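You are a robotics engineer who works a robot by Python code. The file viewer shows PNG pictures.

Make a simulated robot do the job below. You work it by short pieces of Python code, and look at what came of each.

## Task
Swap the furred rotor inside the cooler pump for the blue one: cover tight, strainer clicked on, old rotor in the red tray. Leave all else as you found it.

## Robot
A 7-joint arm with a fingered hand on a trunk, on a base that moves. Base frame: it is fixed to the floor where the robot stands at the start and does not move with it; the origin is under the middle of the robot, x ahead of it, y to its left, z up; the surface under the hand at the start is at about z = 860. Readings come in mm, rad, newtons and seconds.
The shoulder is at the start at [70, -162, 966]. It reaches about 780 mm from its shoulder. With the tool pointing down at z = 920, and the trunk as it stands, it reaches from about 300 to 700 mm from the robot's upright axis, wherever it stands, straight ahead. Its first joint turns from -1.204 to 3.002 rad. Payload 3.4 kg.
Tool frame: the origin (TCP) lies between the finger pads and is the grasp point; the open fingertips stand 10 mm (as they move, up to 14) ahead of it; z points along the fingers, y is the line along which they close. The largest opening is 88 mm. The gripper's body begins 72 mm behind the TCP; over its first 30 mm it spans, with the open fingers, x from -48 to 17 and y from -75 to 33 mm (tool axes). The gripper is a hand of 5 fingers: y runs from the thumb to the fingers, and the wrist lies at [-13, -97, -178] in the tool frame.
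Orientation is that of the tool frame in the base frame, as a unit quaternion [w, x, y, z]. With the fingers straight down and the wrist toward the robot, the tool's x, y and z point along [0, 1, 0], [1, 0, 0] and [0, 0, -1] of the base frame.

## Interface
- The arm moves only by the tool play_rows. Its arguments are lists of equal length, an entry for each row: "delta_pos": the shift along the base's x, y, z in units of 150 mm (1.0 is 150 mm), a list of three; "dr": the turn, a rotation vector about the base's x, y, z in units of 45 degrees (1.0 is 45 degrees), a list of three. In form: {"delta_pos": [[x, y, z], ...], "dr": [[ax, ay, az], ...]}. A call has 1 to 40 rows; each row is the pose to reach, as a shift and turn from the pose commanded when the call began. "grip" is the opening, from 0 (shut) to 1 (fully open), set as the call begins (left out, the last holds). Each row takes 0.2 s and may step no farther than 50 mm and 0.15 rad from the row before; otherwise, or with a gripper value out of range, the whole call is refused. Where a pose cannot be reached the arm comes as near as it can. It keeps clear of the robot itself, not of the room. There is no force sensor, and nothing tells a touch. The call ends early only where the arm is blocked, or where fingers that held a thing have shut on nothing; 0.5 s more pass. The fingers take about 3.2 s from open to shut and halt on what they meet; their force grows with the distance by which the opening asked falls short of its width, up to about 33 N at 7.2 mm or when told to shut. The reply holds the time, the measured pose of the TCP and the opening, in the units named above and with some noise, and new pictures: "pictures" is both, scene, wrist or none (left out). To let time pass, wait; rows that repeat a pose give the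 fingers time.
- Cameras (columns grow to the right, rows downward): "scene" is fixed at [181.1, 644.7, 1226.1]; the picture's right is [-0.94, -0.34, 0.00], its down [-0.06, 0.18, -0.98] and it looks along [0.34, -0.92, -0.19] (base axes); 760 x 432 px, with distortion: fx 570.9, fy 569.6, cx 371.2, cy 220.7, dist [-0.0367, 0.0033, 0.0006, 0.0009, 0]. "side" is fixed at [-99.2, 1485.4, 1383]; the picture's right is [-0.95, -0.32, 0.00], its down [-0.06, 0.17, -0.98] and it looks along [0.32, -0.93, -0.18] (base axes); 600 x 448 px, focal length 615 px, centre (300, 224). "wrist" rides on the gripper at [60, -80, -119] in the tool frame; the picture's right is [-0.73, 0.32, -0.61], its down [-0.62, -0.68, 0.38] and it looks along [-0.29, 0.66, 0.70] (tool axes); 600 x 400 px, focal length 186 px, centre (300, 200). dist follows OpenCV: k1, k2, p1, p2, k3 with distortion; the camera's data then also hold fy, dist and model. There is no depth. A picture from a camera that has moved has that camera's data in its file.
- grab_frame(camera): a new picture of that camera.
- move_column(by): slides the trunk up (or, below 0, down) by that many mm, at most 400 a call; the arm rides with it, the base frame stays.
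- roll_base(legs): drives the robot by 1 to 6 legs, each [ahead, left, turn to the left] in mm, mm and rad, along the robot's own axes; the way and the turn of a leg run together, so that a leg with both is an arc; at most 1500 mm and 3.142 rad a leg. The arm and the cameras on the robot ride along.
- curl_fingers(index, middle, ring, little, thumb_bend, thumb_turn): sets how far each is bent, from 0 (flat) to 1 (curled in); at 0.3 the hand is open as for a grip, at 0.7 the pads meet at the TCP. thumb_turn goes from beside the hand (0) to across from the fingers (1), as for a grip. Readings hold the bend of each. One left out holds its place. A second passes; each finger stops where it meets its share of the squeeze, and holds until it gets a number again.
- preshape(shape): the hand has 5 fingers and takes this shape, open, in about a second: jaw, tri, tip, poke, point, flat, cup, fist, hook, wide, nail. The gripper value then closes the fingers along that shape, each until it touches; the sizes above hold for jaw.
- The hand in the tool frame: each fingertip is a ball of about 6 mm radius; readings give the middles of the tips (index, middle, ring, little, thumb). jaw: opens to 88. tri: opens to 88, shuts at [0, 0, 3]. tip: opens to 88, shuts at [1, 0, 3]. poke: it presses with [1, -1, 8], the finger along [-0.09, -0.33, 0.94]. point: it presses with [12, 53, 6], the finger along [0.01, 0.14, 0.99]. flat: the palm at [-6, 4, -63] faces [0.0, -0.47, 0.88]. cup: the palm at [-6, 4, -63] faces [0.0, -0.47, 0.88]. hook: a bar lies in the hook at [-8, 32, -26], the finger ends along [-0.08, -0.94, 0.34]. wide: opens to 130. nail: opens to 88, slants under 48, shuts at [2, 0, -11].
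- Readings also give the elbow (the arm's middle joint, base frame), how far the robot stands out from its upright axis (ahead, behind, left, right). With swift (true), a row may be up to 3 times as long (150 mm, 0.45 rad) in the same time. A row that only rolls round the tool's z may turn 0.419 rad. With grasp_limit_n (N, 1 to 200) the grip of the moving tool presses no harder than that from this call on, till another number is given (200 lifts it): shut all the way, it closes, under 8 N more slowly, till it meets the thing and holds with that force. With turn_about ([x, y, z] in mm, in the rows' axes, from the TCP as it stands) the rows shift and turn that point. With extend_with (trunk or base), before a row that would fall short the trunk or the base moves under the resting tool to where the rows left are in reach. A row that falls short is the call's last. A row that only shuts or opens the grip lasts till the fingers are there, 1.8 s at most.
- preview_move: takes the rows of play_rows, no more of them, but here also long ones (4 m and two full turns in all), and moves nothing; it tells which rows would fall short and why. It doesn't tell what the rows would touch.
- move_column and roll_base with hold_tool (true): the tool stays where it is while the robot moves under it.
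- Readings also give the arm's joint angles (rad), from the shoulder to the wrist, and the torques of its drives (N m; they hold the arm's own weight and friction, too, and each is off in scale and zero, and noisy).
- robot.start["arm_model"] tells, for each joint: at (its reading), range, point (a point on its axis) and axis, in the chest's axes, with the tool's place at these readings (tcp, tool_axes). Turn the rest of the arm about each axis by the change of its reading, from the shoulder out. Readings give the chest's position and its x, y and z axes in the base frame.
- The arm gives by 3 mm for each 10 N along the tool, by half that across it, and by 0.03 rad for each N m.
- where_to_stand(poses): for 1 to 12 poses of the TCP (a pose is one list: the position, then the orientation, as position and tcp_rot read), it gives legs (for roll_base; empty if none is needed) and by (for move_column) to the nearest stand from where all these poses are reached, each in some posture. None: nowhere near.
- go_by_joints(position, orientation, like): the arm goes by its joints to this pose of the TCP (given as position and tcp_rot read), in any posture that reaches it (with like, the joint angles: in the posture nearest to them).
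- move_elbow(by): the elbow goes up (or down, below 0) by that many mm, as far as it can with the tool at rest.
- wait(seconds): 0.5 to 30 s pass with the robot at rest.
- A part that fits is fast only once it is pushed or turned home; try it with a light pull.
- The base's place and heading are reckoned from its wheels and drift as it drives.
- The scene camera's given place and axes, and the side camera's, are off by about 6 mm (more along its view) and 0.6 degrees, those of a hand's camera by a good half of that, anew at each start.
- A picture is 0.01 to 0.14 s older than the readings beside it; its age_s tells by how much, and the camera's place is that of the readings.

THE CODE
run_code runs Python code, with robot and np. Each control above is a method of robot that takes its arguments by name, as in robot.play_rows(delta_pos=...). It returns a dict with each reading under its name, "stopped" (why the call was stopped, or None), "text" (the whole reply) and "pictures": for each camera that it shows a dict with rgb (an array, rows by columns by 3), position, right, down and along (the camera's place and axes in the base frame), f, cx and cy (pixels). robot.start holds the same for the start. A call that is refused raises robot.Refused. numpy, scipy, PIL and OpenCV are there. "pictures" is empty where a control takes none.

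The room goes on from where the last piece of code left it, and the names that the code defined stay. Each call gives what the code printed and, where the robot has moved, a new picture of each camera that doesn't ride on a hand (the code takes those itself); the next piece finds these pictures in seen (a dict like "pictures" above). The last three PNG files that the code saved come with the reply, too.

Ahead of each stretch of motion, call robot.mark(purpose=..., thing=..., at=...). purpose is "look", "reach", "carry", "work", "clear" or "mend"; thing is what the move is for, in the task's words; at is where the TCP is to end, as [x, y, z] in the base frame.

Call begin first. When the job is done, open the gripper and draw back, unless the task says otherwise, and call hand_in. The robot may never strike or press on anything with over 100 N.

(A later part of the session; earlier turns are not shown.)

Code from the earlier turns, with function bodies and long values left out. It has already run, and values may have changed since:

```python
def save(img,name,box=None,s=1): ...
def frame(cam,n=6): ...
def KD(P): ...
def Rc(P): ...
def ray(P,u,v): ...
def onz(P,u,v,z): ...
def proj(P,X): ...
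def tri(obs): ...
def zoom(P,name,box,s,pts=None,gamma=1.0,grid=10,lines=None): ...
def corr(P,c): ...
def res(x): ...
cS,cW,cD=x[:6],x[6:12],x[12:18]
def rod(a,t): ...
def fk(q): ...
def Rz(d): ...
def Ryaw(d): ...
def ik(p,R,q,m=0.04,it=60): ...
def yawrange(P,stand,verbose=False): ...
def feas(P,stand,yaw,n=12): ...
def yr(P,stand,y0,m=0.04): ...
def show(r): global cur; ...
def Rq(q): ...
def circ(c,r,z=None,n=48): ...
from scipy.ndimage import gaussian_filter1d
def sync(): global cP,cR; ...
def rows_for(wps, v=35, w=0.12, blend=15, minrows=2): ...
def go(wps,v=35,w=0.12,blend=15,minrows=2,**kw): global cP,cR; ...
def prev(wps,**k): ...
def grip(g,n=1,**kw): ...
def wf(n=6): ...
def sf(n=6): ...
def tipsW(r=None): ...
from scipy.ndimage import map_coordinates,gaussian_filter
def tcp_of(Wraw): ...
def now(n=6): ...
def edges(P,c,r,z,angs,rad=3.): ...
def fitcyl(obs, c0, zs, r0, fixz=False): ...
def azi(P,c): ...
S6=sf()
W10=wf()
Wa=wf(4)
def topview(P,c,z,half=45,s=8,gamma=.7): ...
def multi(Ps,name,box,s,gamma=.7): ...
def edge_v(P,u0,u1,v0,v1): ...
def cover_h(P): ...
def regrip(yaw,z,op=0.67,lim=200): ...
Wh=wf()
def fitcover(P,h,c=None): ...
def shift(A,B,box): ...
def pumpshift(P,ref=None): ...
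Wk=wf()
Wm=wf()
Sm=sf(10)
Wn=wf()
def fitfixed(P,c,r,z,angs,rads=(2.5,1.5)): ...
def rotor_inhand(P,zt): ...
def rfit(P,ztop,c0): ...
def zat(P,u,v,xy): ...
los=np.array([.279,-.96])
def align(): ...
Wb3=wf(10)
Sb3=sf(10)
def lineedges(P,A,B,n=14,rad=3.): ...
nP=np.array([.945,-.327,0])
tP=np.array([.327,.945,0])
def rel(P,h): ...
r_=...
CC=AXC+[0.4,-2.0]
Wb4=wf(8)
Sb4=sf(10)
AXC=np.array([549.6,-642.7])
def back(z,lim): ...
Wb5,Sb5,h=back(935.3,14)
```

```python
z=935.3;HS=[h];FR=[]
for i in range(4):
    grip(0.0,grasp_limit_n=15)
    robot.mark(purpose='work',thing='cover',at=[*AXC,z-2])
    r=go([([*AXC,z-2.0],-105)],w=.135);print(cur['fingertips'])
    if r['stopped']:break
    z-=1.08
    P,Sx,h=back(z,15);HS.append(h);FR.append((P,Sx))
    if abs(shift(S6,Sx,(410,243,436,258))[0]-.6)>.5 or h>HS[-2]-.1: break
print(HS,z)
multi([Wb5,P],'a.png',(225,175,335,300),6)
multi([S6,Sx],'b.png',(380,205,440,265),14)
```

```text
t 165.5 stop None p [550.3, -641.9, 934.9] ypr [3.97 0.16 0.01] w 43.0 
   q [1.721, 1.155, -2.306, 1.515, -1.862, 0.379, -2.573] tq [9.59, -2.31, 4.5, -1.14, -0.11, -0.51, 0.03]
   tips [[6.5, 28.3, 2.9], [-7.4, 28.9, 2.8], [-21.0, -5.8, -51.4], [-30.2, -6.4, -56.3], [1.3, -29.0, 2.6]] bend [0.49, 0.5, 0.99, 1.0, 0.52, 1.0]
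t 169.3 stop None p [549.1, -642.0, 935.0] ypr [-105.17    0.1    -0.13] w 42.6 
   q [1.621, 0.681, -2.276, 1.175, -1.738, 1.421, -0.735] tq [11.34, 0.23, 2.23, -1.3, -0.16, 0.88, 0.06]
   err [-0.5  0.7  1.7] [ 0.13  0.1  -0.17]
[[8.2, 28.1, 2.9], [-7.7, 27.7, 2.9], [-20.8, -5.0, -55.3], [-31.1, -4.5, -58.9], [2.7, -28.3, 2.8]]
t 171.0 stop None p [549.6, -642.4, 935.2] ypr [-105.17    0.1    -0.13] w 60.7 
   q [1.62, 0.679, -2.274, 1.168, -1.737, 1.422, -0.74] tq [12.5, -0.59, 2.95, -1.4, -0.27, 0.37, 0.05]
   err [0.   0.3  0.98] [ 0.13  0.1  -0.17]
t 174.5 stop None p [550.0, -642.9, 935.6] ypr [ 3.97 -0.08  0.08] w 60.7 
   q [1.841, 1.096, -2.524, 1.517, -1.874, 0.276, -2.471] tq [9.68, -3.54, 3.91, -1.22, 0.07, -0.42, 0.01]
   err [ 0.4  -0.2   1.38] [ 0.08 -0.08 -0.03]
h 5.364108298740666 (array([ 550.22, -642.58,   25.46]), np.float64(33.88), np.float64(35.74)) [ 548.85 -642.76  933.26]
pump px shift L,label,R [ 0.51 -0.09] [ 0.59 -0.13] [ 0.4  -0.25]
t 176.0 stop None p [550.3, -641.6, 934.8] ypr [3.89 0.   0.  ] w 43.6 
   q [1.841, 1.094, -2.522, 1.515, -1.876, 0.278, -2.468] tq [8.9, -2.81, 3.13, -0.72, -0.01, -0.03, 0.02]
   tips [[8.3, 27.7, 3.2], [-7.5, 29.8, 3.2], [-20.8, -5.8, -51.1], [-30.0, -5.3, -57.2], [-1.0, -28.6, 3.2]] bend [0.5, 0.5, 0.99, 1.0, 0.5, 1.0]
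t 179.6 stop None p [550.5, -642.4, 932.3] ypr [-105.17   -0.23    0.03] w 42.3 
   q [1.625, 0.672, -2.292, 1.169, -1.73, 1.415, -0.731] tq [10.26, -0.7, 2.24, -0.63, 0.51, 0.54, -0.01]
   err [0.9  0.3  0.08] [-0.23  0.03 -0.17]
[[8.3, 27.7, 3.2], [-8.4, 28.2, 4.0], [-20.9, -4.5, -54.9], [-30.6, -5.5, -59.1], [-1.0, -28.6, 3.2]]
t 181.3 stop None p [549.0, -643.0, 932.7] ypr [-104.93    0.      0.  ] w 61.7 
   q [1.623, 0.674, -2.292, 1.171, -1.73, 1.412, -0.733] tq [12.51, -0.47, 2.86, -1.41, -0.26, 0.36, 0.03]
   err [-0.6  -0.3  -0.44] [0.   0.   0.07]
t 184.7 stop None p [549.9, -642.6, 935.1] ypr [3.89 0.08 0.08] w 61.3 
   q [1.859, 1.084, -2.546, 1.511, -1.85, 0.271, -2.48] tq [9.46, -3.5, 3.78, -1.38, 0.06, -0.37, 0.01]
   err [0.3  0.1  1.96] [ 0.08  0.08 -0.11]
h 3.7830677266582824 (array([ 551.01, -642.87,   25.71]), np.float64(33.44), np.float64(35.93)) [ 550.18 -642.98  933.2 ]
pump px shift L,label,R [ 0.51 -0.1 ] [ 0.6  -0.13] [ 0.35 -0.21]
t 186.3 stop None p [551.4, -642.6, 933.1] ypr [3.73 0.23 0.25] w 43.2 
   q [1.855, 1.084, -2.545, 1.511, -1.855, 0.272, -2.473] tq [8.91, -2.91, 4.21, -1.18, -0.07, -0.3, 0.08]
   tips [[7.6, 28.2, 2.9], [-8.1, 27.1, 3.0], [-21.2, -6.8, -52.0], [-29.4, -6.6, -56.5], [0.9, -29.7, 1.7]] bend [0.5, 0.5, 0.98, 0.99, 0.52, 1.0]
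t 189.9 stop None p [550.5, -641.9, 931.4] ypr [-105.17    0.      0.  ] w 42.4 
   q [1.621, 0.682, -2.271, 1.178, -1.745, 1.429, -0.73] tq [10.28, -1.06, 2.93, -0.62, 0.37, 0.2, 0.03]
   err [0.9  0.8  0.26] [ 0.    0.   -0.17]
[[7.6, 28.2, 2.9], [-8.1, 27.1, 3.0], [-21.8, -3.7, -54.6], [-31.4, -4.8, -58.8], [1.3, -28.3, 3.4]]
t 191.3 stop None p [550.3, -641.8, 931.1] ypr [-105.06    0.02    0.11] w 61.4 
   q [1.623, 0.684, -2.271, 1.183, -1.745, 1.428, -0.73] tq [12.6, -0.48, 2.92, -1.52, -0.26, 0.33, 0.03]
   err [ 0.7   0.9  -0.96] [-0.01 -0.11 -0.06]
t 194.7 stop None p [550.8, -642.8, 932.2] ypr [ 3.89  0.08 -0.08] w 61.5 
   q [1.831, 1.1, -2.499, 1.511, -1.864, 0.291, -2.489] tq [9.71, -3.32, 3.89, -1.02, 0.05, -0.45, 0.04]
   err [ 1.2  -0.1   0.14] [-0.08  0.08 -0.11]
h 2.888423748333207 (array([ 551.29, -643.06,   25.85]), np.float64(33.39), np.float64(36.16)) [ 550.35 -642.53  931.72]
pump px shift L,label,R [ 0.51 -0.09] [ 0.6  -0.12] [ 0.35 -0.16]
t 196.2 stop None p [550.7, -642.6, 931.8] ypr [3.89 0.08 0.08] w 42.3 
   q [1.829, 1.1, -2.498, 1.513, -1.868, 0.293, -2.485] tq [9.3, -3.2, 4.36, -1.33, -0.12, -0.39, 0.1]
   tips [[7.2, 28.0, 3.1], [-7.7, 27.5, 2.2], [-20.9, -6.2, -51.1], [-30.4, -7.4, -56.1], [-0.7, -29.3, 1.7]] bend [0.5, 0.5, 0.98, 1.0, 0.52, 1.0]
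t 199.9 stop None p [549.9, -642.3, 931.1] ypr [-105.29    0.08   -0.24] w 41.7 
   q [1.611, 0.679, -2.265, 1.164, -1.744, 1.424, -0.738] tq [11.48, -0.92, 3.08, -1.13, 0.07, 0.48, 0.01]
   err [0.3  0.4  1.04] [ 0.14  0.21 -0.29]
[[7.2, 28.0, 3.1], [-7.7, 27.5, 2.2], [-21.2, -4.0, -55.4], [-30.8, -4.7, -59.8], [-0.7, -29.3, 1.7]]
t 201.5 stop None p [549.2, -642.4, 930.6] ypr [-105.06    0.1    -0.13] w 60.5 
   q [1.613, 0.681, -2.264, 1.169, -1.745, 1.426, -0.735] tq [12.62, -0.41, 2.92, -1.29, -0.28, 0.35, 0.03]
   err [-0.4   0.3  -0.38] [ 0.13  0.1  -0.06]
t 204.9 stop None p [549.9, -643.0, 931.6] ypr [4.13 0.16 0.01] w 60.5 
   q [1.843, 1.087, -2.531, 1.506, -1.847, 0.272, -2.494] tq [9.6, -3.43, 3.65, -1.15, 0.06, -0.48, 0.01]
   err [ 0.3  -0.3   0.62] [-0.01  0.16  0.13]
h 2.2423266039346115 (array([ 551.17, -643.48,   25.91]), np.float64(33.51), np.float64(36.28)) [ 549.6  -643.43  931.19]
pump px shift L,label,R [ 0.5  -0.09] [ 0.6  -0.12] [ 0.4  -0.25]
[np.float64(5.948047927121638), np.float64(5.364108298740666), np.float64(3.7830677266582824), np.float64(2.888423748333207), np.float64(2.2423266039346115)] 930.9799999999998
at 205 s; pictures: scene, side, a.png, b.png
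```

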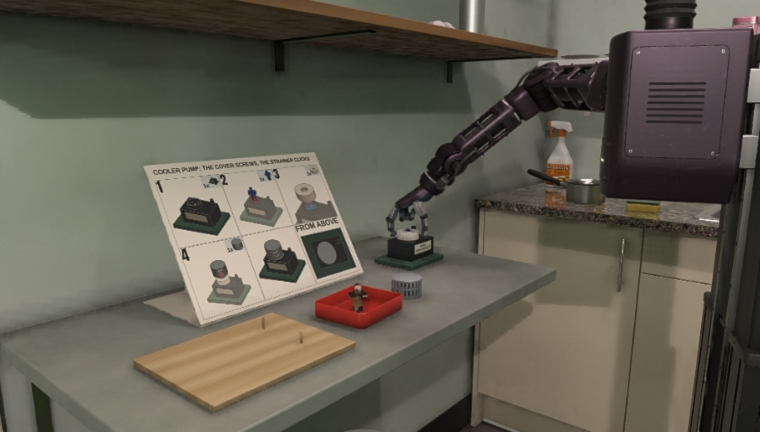

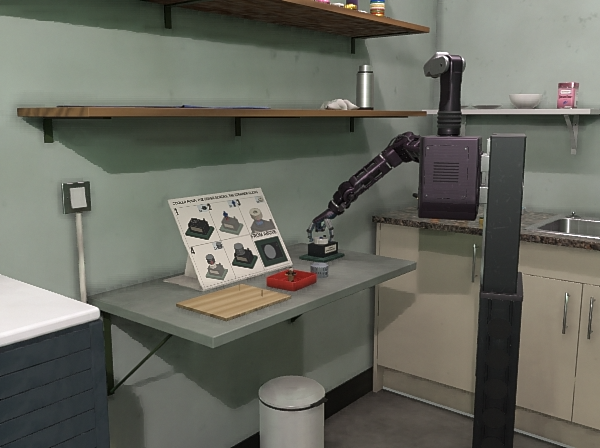

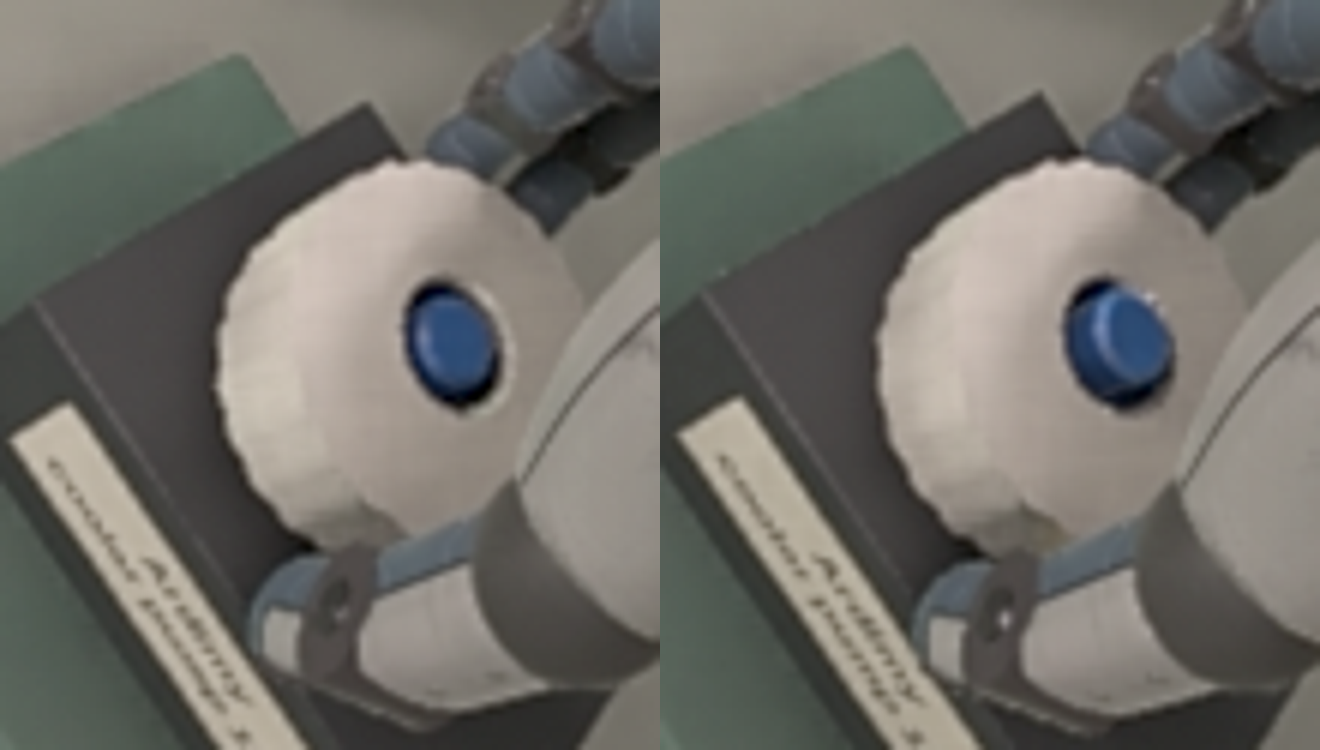

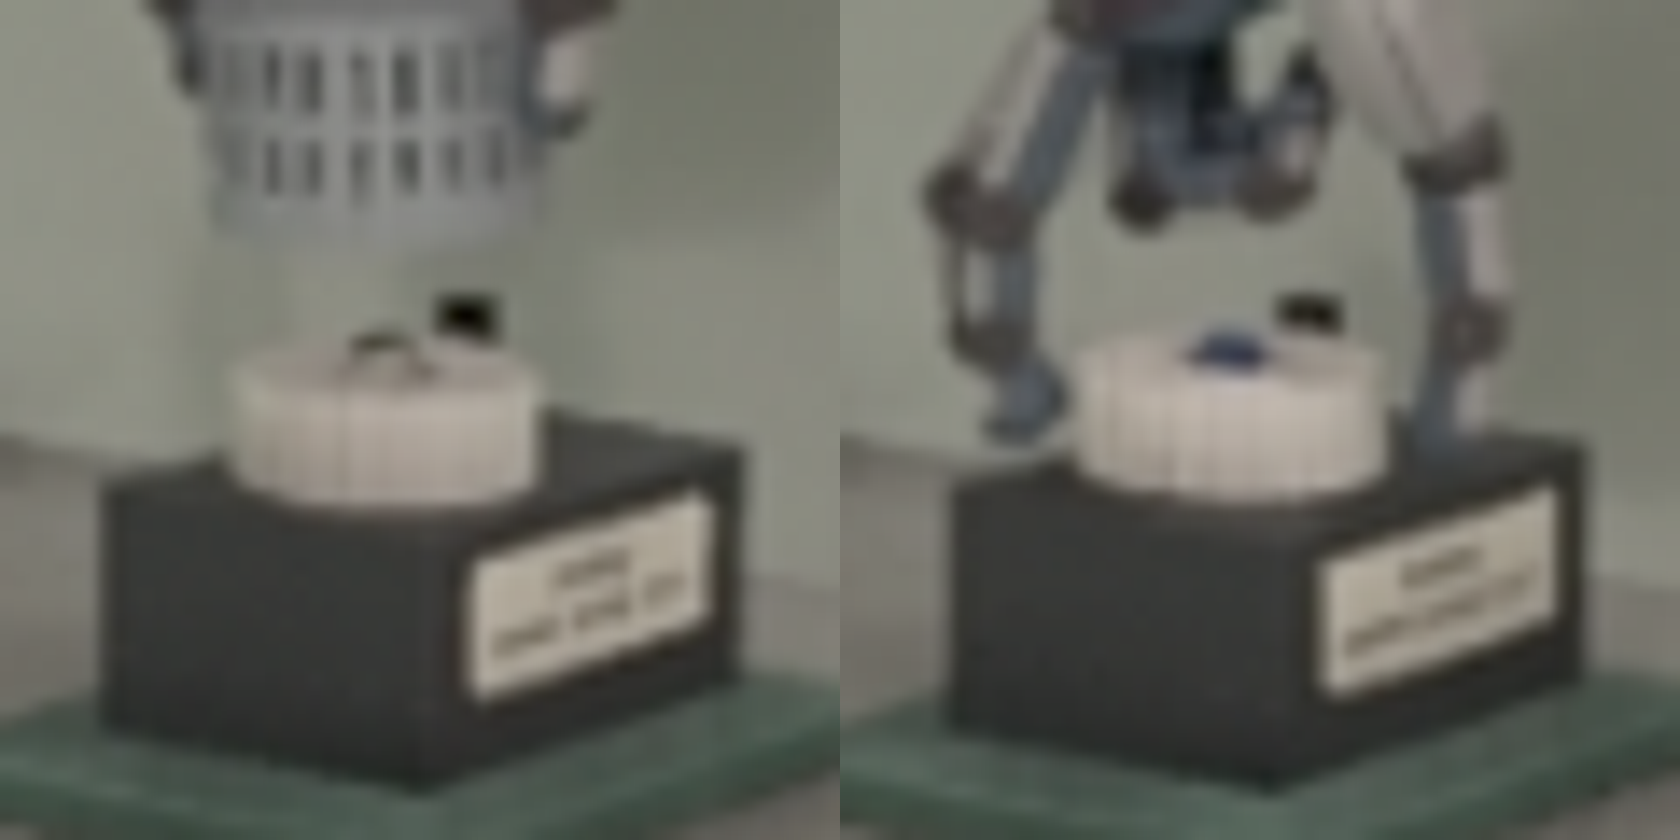

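```python
grip(0.0,grasp_limit_n=18)
robot.mark(purpose='work',thing='cover',at=[*AXC,929])
r=go([([*AXC,929],-105)],w=.125);print(cur['fingertips'])
z=930.3
Wb6,Sb6,h=back(z,15)
def ribs(P,h,N=None):
    c=fitcover(P,h)[0];a=azi(P,c);T=[];Rr=[];G=[]
    for k,(zz,angs) in enumerate([(935.8+h,a+180+np.arange(-25,85,1.)),(916.6+h,a+np.arange(-70,30,1.))]):
        e=edges(P,c,c[2],zz,angs,1.8);X=np.array([onz(P,u,v,zz)[:2] for u,v in e])-c[:2]
        th=np.unwrap(np.arctan2(X[:,1],X[:,0]));rr=np.linalg.norm(X,axis=1);rr=np.clip(rr-np.polyval(np.polyfit(th,rr,2),th),-.7,.7);T.append(th);Rr.append(rr)
    if N is None: return [(n,round(abs((Rr[1]*np.exp(1j*n*T[1])).mean())*2,2),round(abs((np.r_[Rr[0],Rr[1]]*np.exp(1j*n*np.r_[T[0],T[1]])).mean())*2,2)) for n in range(14,30)]
    return [(round(np.degrees(np.angle((rr*np.exp(1j*N*th)).mean()))/N%(360/N),1),round(abs((rr*np.exp(1j*N*th)).mean())*2,2)) for th,rr in zip(T,Rr)]
print(np.array(ribs(Wb6,.8)).T);print(np.array(ribs(W10,0)).T)
multi([FR[-1][0],Wb6],'a.png',(225,175,335,300),6)
multi([S6,Sb6],'b.png',(380,205,440,265),14)
```

```text
t 206.4 stop None p [549.6, -643.0, 931.3] ypr [4.05 0.24 0.09] w 41.6 
   q [1.843, 1.089, -2.529, 1.508, -1.852, 0.274, -2.487] tq [9.62, -3.17, 4.33, -1.04, 0.1, -0.56, 0.09]
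   tips [[7.0, 28.8, 2.8], [-7.8, 28.3, 3.4], [-20.0, -5.9, -50.9], [-29.7, -5.7, -55.6], [0.2, -28.8, 1.9]] bend [0.49, 0.5, 0.99, 0.99, 0.55, 1.0]
t 210.4 stop None p [550.0, -640.9, 929.4] ypr [-104.95   -0.11    0.01] w 40.7 
   q [1.62, 0.672, -2.29, 1.166, -1.73, 1.412, -0.733] tq [11.36, -0.79, 2.33, -1.46, -0.1, 0.19, -0.01]
   err [0.4 1.8 0.4] [-0.11  0.01  0.05]
[[8.5, 29.3, 3.2], [-7.8, 28.3, 3.4], [-21.5, -5.0, -55.5], [-31.3, -5.2, -60.4], [-1.6, -28.2, 1.7]]
t 212.1 stop None p [549.0, -642.9, 931.8] ypr [-104.95   -0.13   -0.1 ] w 60.1 
   q [1.623, 0.675, -2.29, 1.171, -1.731, 1.414, -0.733] tq [12.11, -1.04, 2.79, -1.49, -0.25, 0.37, 0.06]
   err [-0.6 -0.2  1.5] [-0.1   0.13  0.05]
t 215.6 stop None p [548.9, -642.7, 932.0] ypr [ 4.3  -0.08  0.08] w 59.4 
   q [1.84, 1.105, -2.501, 1.518, -1.852, 0.295, -2.506] tq [9.62, -2.51, 3.95, -0.68, -0.01, -0.34, 0.05]
   err [-0.7  0.   1.7] [ 0.08 -0.08  0.3 ]
h 0.23979613782844353 (array([ 551.94, -643.04,   26.33]), np.float64(32.81), np.float64(36.73)) [ 548.89 -641.7   931.41]
pump px shift L,label,R [ 0.5  -0.09] [ 0.61 -0.12] [ 0.41 -0.24]
[[14.   15.   16.   17.   18.   19.   20.   21.   22.   23.   24.   25.
  26.   27.   28.   29.  ]
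 [ 0.03  0.02  0.04  0.07  0.1   0.07  0.01  0.09  0.19  0.25  0.24  0.19
   0.1   0.03  0.05  0.06]
 [ 0.03  0.04  0.05  0.01  0.09  0.08  0.02  0.09  0.13  0.15  0.31  0.1
   0.13  0.03  0.01  0.08]]
[[14.   15.   16.   17.   18.   19.   20.   21.   22.   23.   24.   25.
  26.   27.   28.   29.  ]
 [ 0.1   0.08  0.06  0.06  0.05  0.03  0.08  0.16  0.23  0.26  0.23  0.16
   0.08  0.07  0.1   0.1 ]
 [ 0.05  0.04  0.04  0.01  0.03  0.05  0.06  0.09  0.11  0.1   0.24  0.07
   0.12  0.01  0.06  0.05]]
at 216 s; pictures: scene, side, a.png, b.png
```

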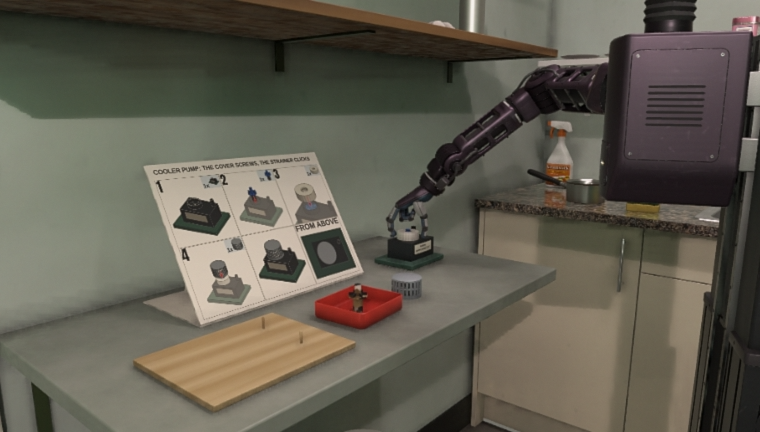

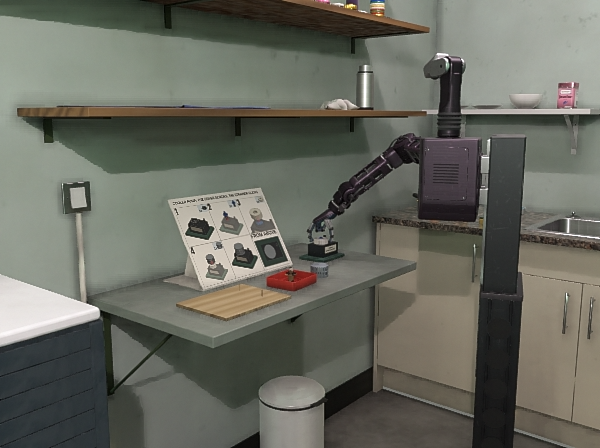

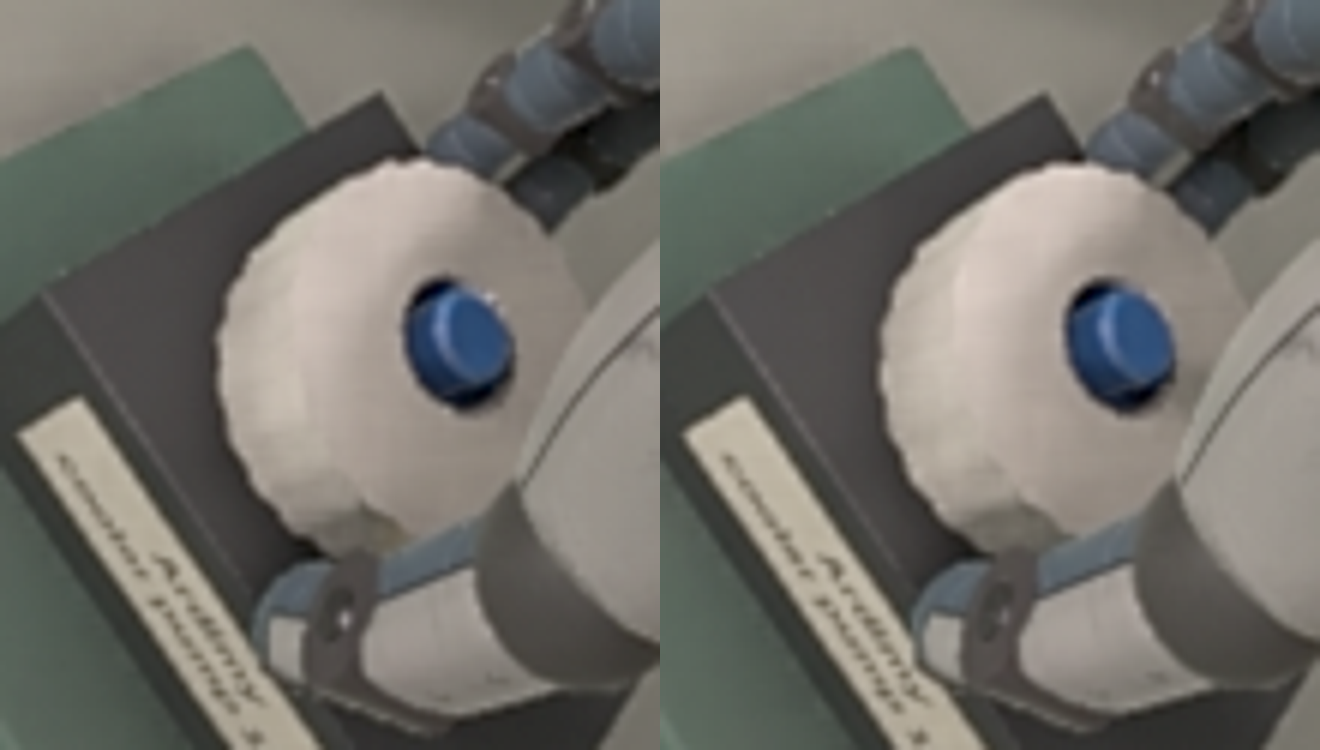

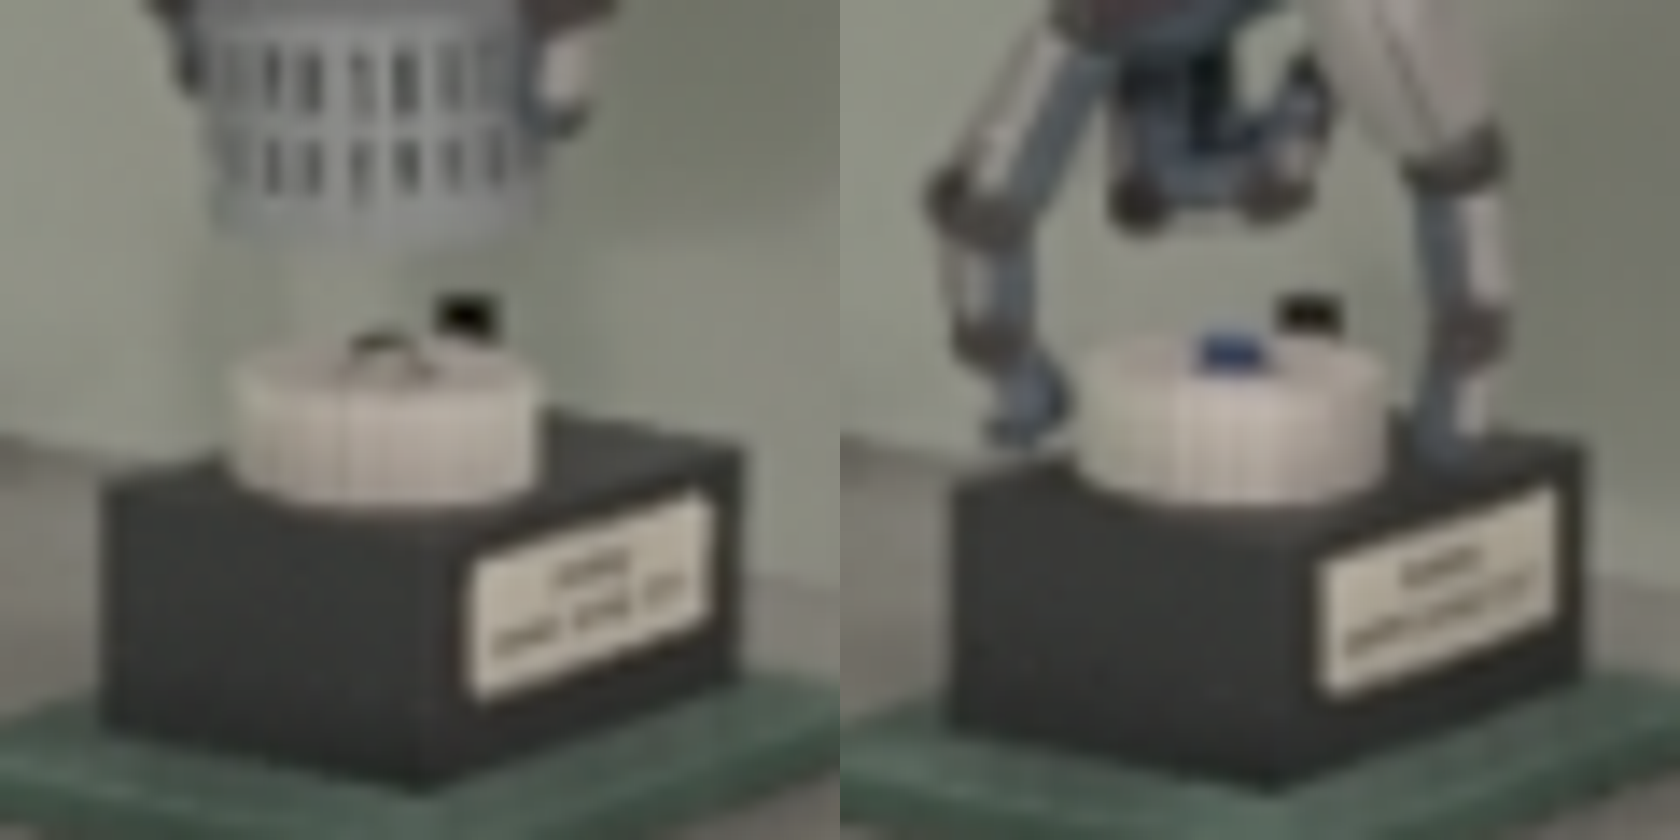

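```python
print('orig',ribs(W10,0,24),ribs(Wa,0,24));print([ribs(P,h,24) for P,h in [(Wb4,7.2),(Wb5,6.1),(FR[0][0],5),(FR[1][0],4),(FR[2][0],2.9),(FR[3][0],1.8),(Wb6,.7)]])
grip(0.0,grasp_limit_n=200)
P=wf(5);print(ribs(P,.7,24))
robot.mark(purpose='work',thing='cover',at=[*AXC,928])
def pshift(Sx): return np.r_[shift(Sb6,Sx,(369,248,395,266)),shift(Sb6,Sx,(410,245,436,258)),shift(Sb6,Sx,(430,248,447,264))]
TT=[];ph=ribs(P,.7,24)[1][0];yaw=4
for dy in (37.5,22.5,7.5,7.5):
    yaw-=dy
    r=go([([*AXC,928.2],yaw)],w=.1);P=wf(5);Sx=sf(5);rb=ribs(P,.2,24);ps=pshift(Sx);TT.append((yaw,P,Sx))
    lag=(rb[1][0]-(ph-dy)+4)%15-4;ph=rb[1][0]
    print('YAW',yaw,rb,'lag',lag,'pump',ps,[cur['fingertips'][k] for k in (0,1,4)])
    if r['stopped'] or lag>3 or np.abs(ps).max()>.5: break
multi([Wb6,P],'a.png',(225,175,335,300),6)
multi([Sb6,Sx],'b.png',(370,205,450,275),11)
```

```text
orig [(np.float64(3.7), np.float64(0.25)), (np.float64(4.0), np.float64(0.23))] [(np.float64(4.6), np.float64(0.26)), (np.float64(4.7), np.float64(0.24))]
[[(np.float64(0.1), np.float64(0.29)), (np.float64(0.1), np.float64(0.28))], [(np.float64(10.0), np.float64(0.26)), (np.float64(11.4), np.float64(0.24))], [(np.float64(7.3), np.float64(0.39)), (np.float64(7.6), np.float64(0.27))], [(np.float64(5.0), np.float64(0.27)), (np.float64(4.1), np.float64(0.26))], [(np.float64(13.8), np.float64(0.18)), (np.float64(0.1), np.float64(0.28))], [(np.float64(11.1), np.float64(0.26)), (np.float64(12.2), np.float64(0.26))], [(np.float64(8.5), np.float64(0.38)), (np.float64(8.8), np.float64(0.25))]]
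t 216.9 stop None p [548.8, -642.8, 932.0] ypr [ 4.13  0.25 -0.07] w 36.1 
   q [1.84, 1.105, -2.499, 1.518, -1.855, 0.297, -2.503] tq [9.28, -3.72, 4.04, -0.83, 0.14, -0.56, 0.06]
   tips [[7.8, 28.6, 3.4], [-7.2, 27.8, 3.1], [-20.5, -6.4, -50.7], [-30.5, -7.1, -55.4], [0.2, -27.7, 3.1]] bend [0.5, 0.5, 0.98, 0.99, 0.55, 1.0]
[(np.float64(7.7), np.float64(0.25)), (np.float64(8.8), np.float64(0.27))]
t 219.1 stop None p [548.9, -642.5, 931.4] ypr [-33.69   0.1    0.05] w 35.5 
   q [1.578, 1.114, -2.08, 1.642, -2.363, 0.915, -1.581] tq [8.05, -0.72, 3.39, 0.37, 0.22, 0.05, 0.07]
   err [-0.7  0.2  3.2] [ 0.1   0.05 -0.19]
YAW -33.5 [(np.float64(14.9), np.float64(0.18)), (np.float64(14.9), np.float64(0.25))] lag -1.3999999999999986 pump [ 0.08  0.37 -0.    0.01 -0.16  0.1 ] [[7.4, 28.0, 2.7], [-7.2, 27.8, 3.1], [0.2, -27.2, 1.6]]
t 220.8 stop None p [550.9, -639.9, 930.3] ypr [-55.67  -0.22  -0.07] w 35.2 
   q [1.539, 1.009, -2.026, 1.588, -2.307, 1.192, -1.269] tq [8.21, 0.77, 3.12, -0.33, 0.27, 0.16, 0.14]
   err [1.3 2.8 2.1] [-0.22 -0.07  0.33]
YAW -56.0 [(np.float64(12.9), np.float64(0.23)), (np.float64(13.5), np.float64(0.24))] lag 6.100000000000001 pump [ 0.01  0.65  0.02 -0.   -0.1   0.07] [[7.9, 28.3, 3.3], [-7.2, 27.8, 3.1], [-4.1, -27.5, 2.3]]
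at 221 s; pictures: scene, side, a.png, b.png
```

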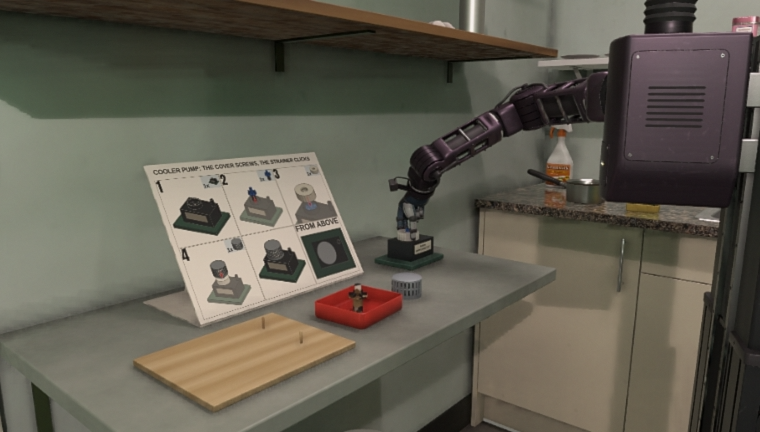

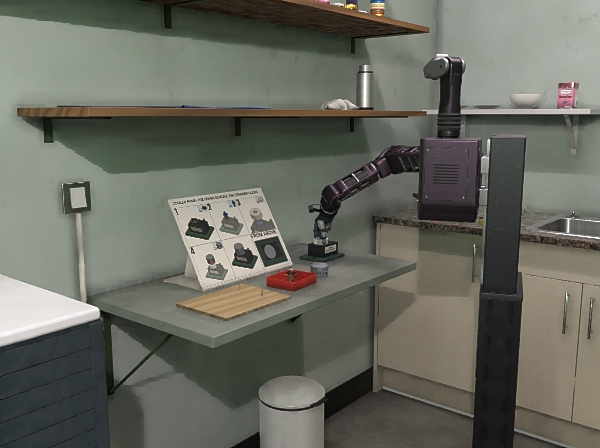

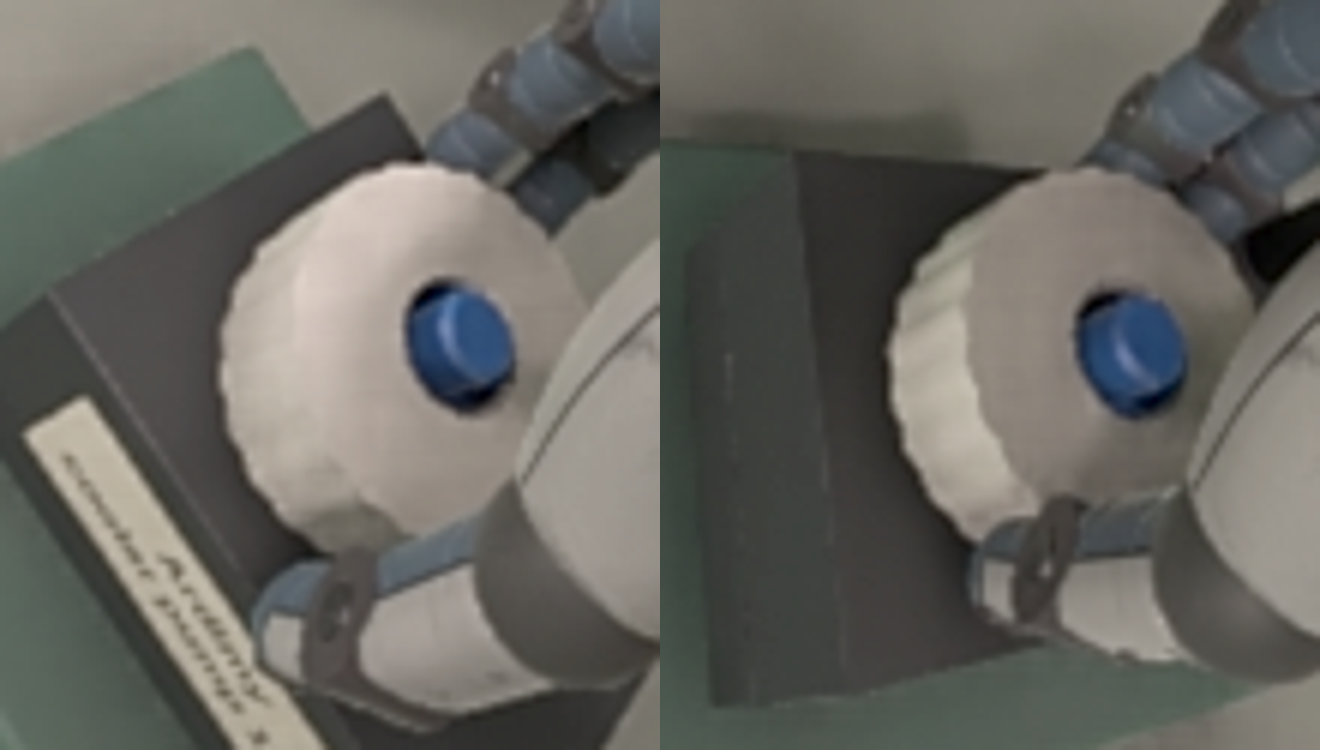

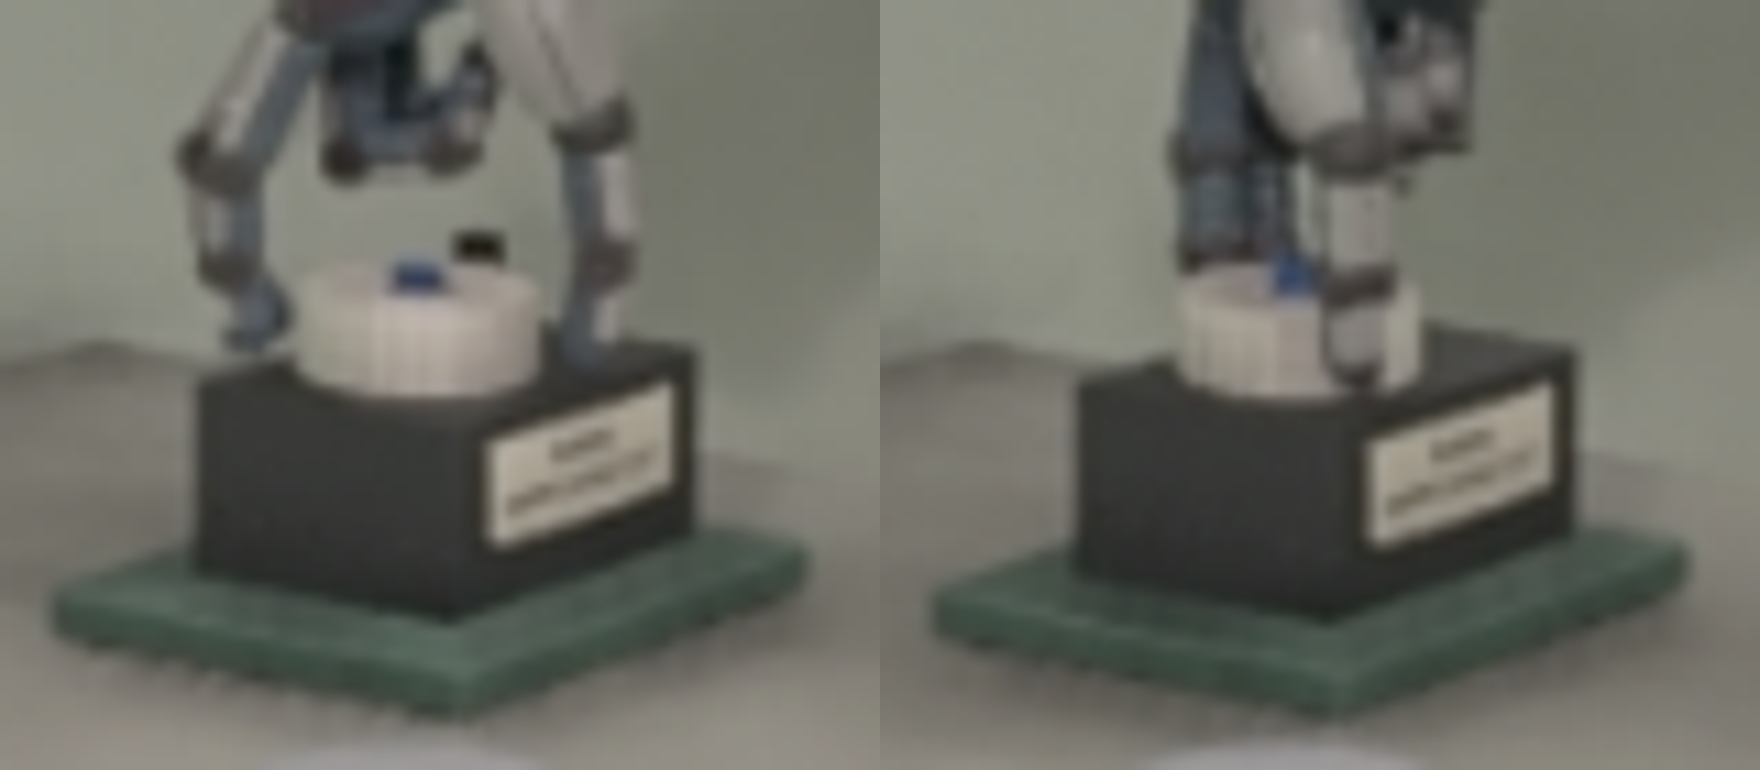

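```python
still=0
for dy in (7.5,7.5,7.5,7.5):
    yaw-=dy
    r=go([([*AXC,928.2],yaw)],w=.1);P=wf(5);Sx=sf(5);rb=ribs(P,.0,24);ps=pshift(Sx);TT.append((yaw,P,Sx))
    mv=(ph-rb[1][0]+3)%15-3;ph=rb[1][0]
    print('YAW',yaw,rb,'moved',mv,'pump',ps,[cur['fingertips'][k] for k in (0,1,4)])
    if r['stopped'] or mv<1.5 or np.abs(ps[[0,2,4]]).max()>.5: break
multi([TT[-2][1],P],'a.png',(225,175,335,300),6)
multi([Sb6,Sx],'b.png',(370,205,450,275),11)
```

```text
t 221.7 stop None p [550.5, -640.4, 930.3] ypr [-62.82  -0.22  -0.05] w 34.8 
   q [1.527, 0.972, -2.009, 1.55, -2.269, 1.269, -1.183] tq [8.65, 0.54, 3.41, -0.73, 0.05, 0.26, 0.32]
   err [0.9 2.3 2.1] [-0.22 -0.05  0.68]
YAW -63.5 [(np.float64(4.0), np.float64(0.23)), (np.float64(5.6), np.float64(0.27))] moved 7.9 pump [ 0.02  0.63  0.04  0.03 -0.1   0.13] [[7.9, 28.3, 3.3], [-7.1, 28.1, 3.2], [-2.4, -28.2, 1.3]]
t 222.7 stop None p [550.8, -641.5, 929.0] ypr [-70.08  -0.25   0.07] w 33.9 
   q [1.559, 0.922, -2.07, 1.504, -2.199, 1.304, -1.073] tq [9.23, -0.44, 3.2, -0.57, 0.28, 0.16, 0.33]
   err [1.2 1.2 0.8] [-0.21 -0.15  0.92]
YAW -71.0 [(np.float64(13.4), np.float64(0.22)), (np.float64(14.2), np.float64(0.27))] moved 6.4 pump [ 0.02  0.56 -0.01  0.05 -0.17  0.16] [[9.4, 27.4, 3.2], [-7.1, 28.1, 3.2], [-2.4, -28.2, 1.3]]
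t 223.7 stop None p [551.7, -640.1, 929.8] ypr [-77.14  -0.15   0.33] w 34.0 
   q [1.613, 0.866, -2.147, 1.459, -2.103, 1.332, -0.977] tq [8.69, 0.22, 2.01, 0.16, 1.15, 0.85, 0.36]
   err [2.1 2.6 1.6] [-0.08 -0.35  1.36]
YAW -78.5 [(np.float64(11.6), np.float64(0.16)), (np.float64(14.8), np.float64(0.24))] moved -0.6000000000000014 pump [ 0.    0.54 -0.1   0.03 -0.25  0.18] [[10.3, 25.8, 2.9], [-7.0, 29.2, 4.0], [1.0, -28.1, 2.3]]
at 224 s; pictures: scene, side, a.png, b.png
```

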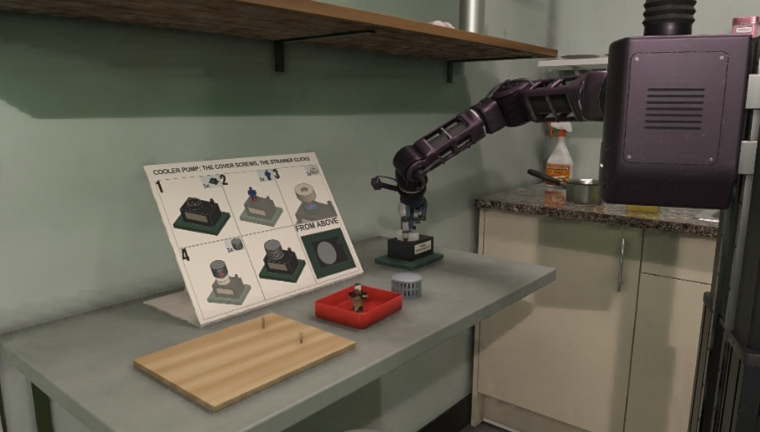

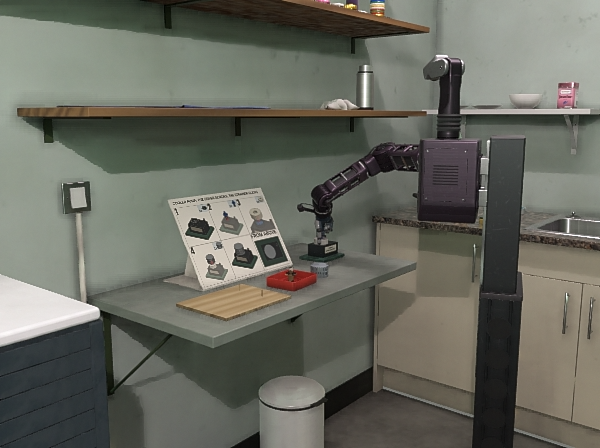

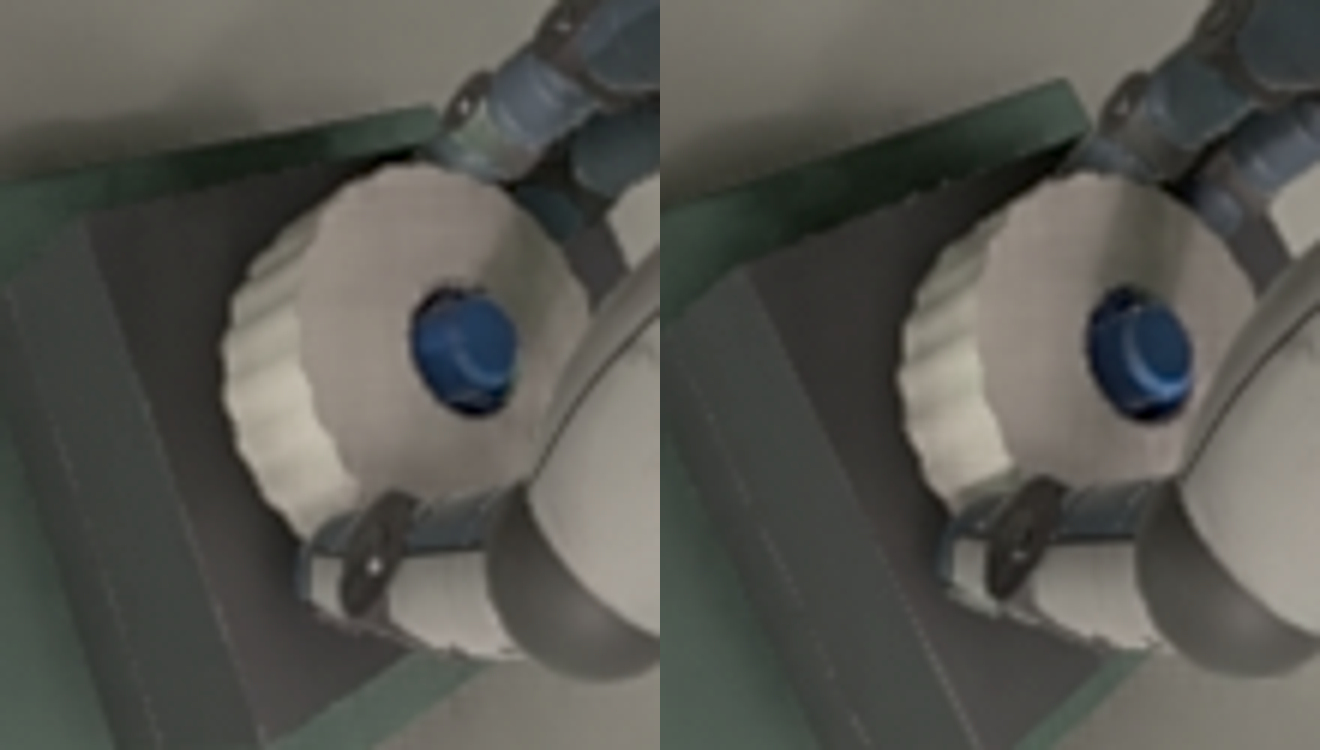

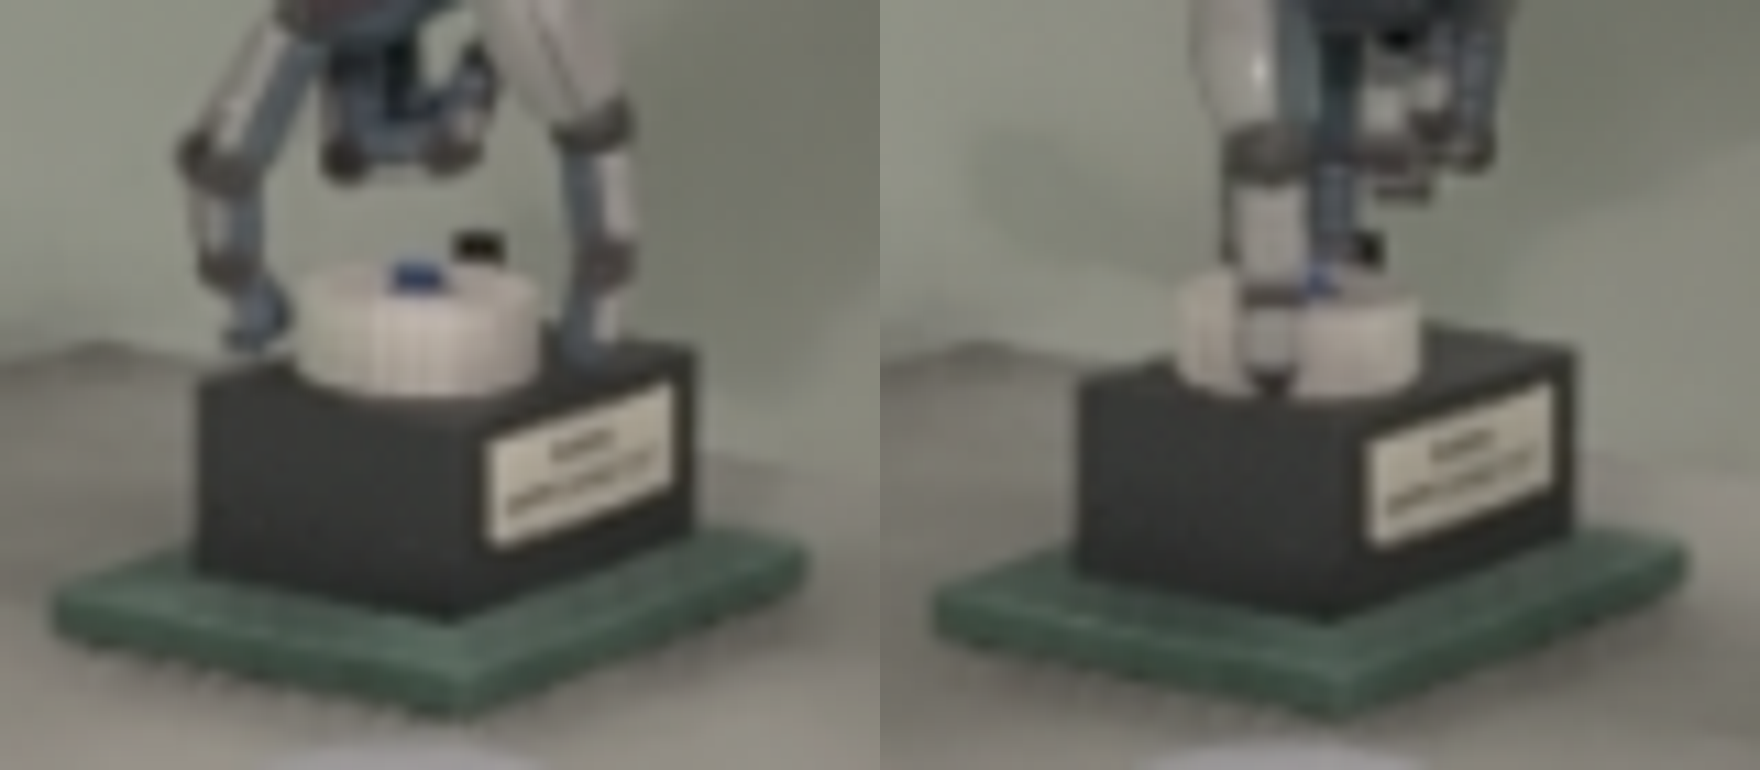

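```python
yaw-=6
r=go([([*AXC,928.2],yaw)],w=.06);P=wf(8);Sx=sf(8);rb=ribs(P,.0,24);ps=pshift(Sx);TT.append((yaw,P,Sx))
print('YAW',yaw,rb,'pump',ps,[cur['fingertips'][k] for k in (0,1,4)])
multi([TT[-2][1],P],'a.png',(225,175,335,300),6)
multi([Sb6,Sx],'b.png',(370,205,450,275),11)
```

```text
t 224.9 stop None p [552.9, -639.5, 930.4] ypr [-83.01  -0.37   0.44] w 33.8 
   q [1.632, 0.82, -2.203, 1.414, -2.026, 1.344, -0.902] tq [10.02, 0.33, 2.24, -0.72, 0.92, 0.85, 0.44]
   err [3.3 3.2 2.2] [-0.32 -0.47  1.5 ]
YAW -84.5 [(np.float64(8.9), np.float64(0.23)), (np.float64(11.0), np.float64(0.29))] pump [0.83 0.26 0.46 0.44 1.34 0.67] [[9.6, 26.4, 2.9], [-8.2, 29.3, 3.5], [0.9, -27.9, 1.7]]
at 225 s; pictures: scene, side, a.png, b.png
```

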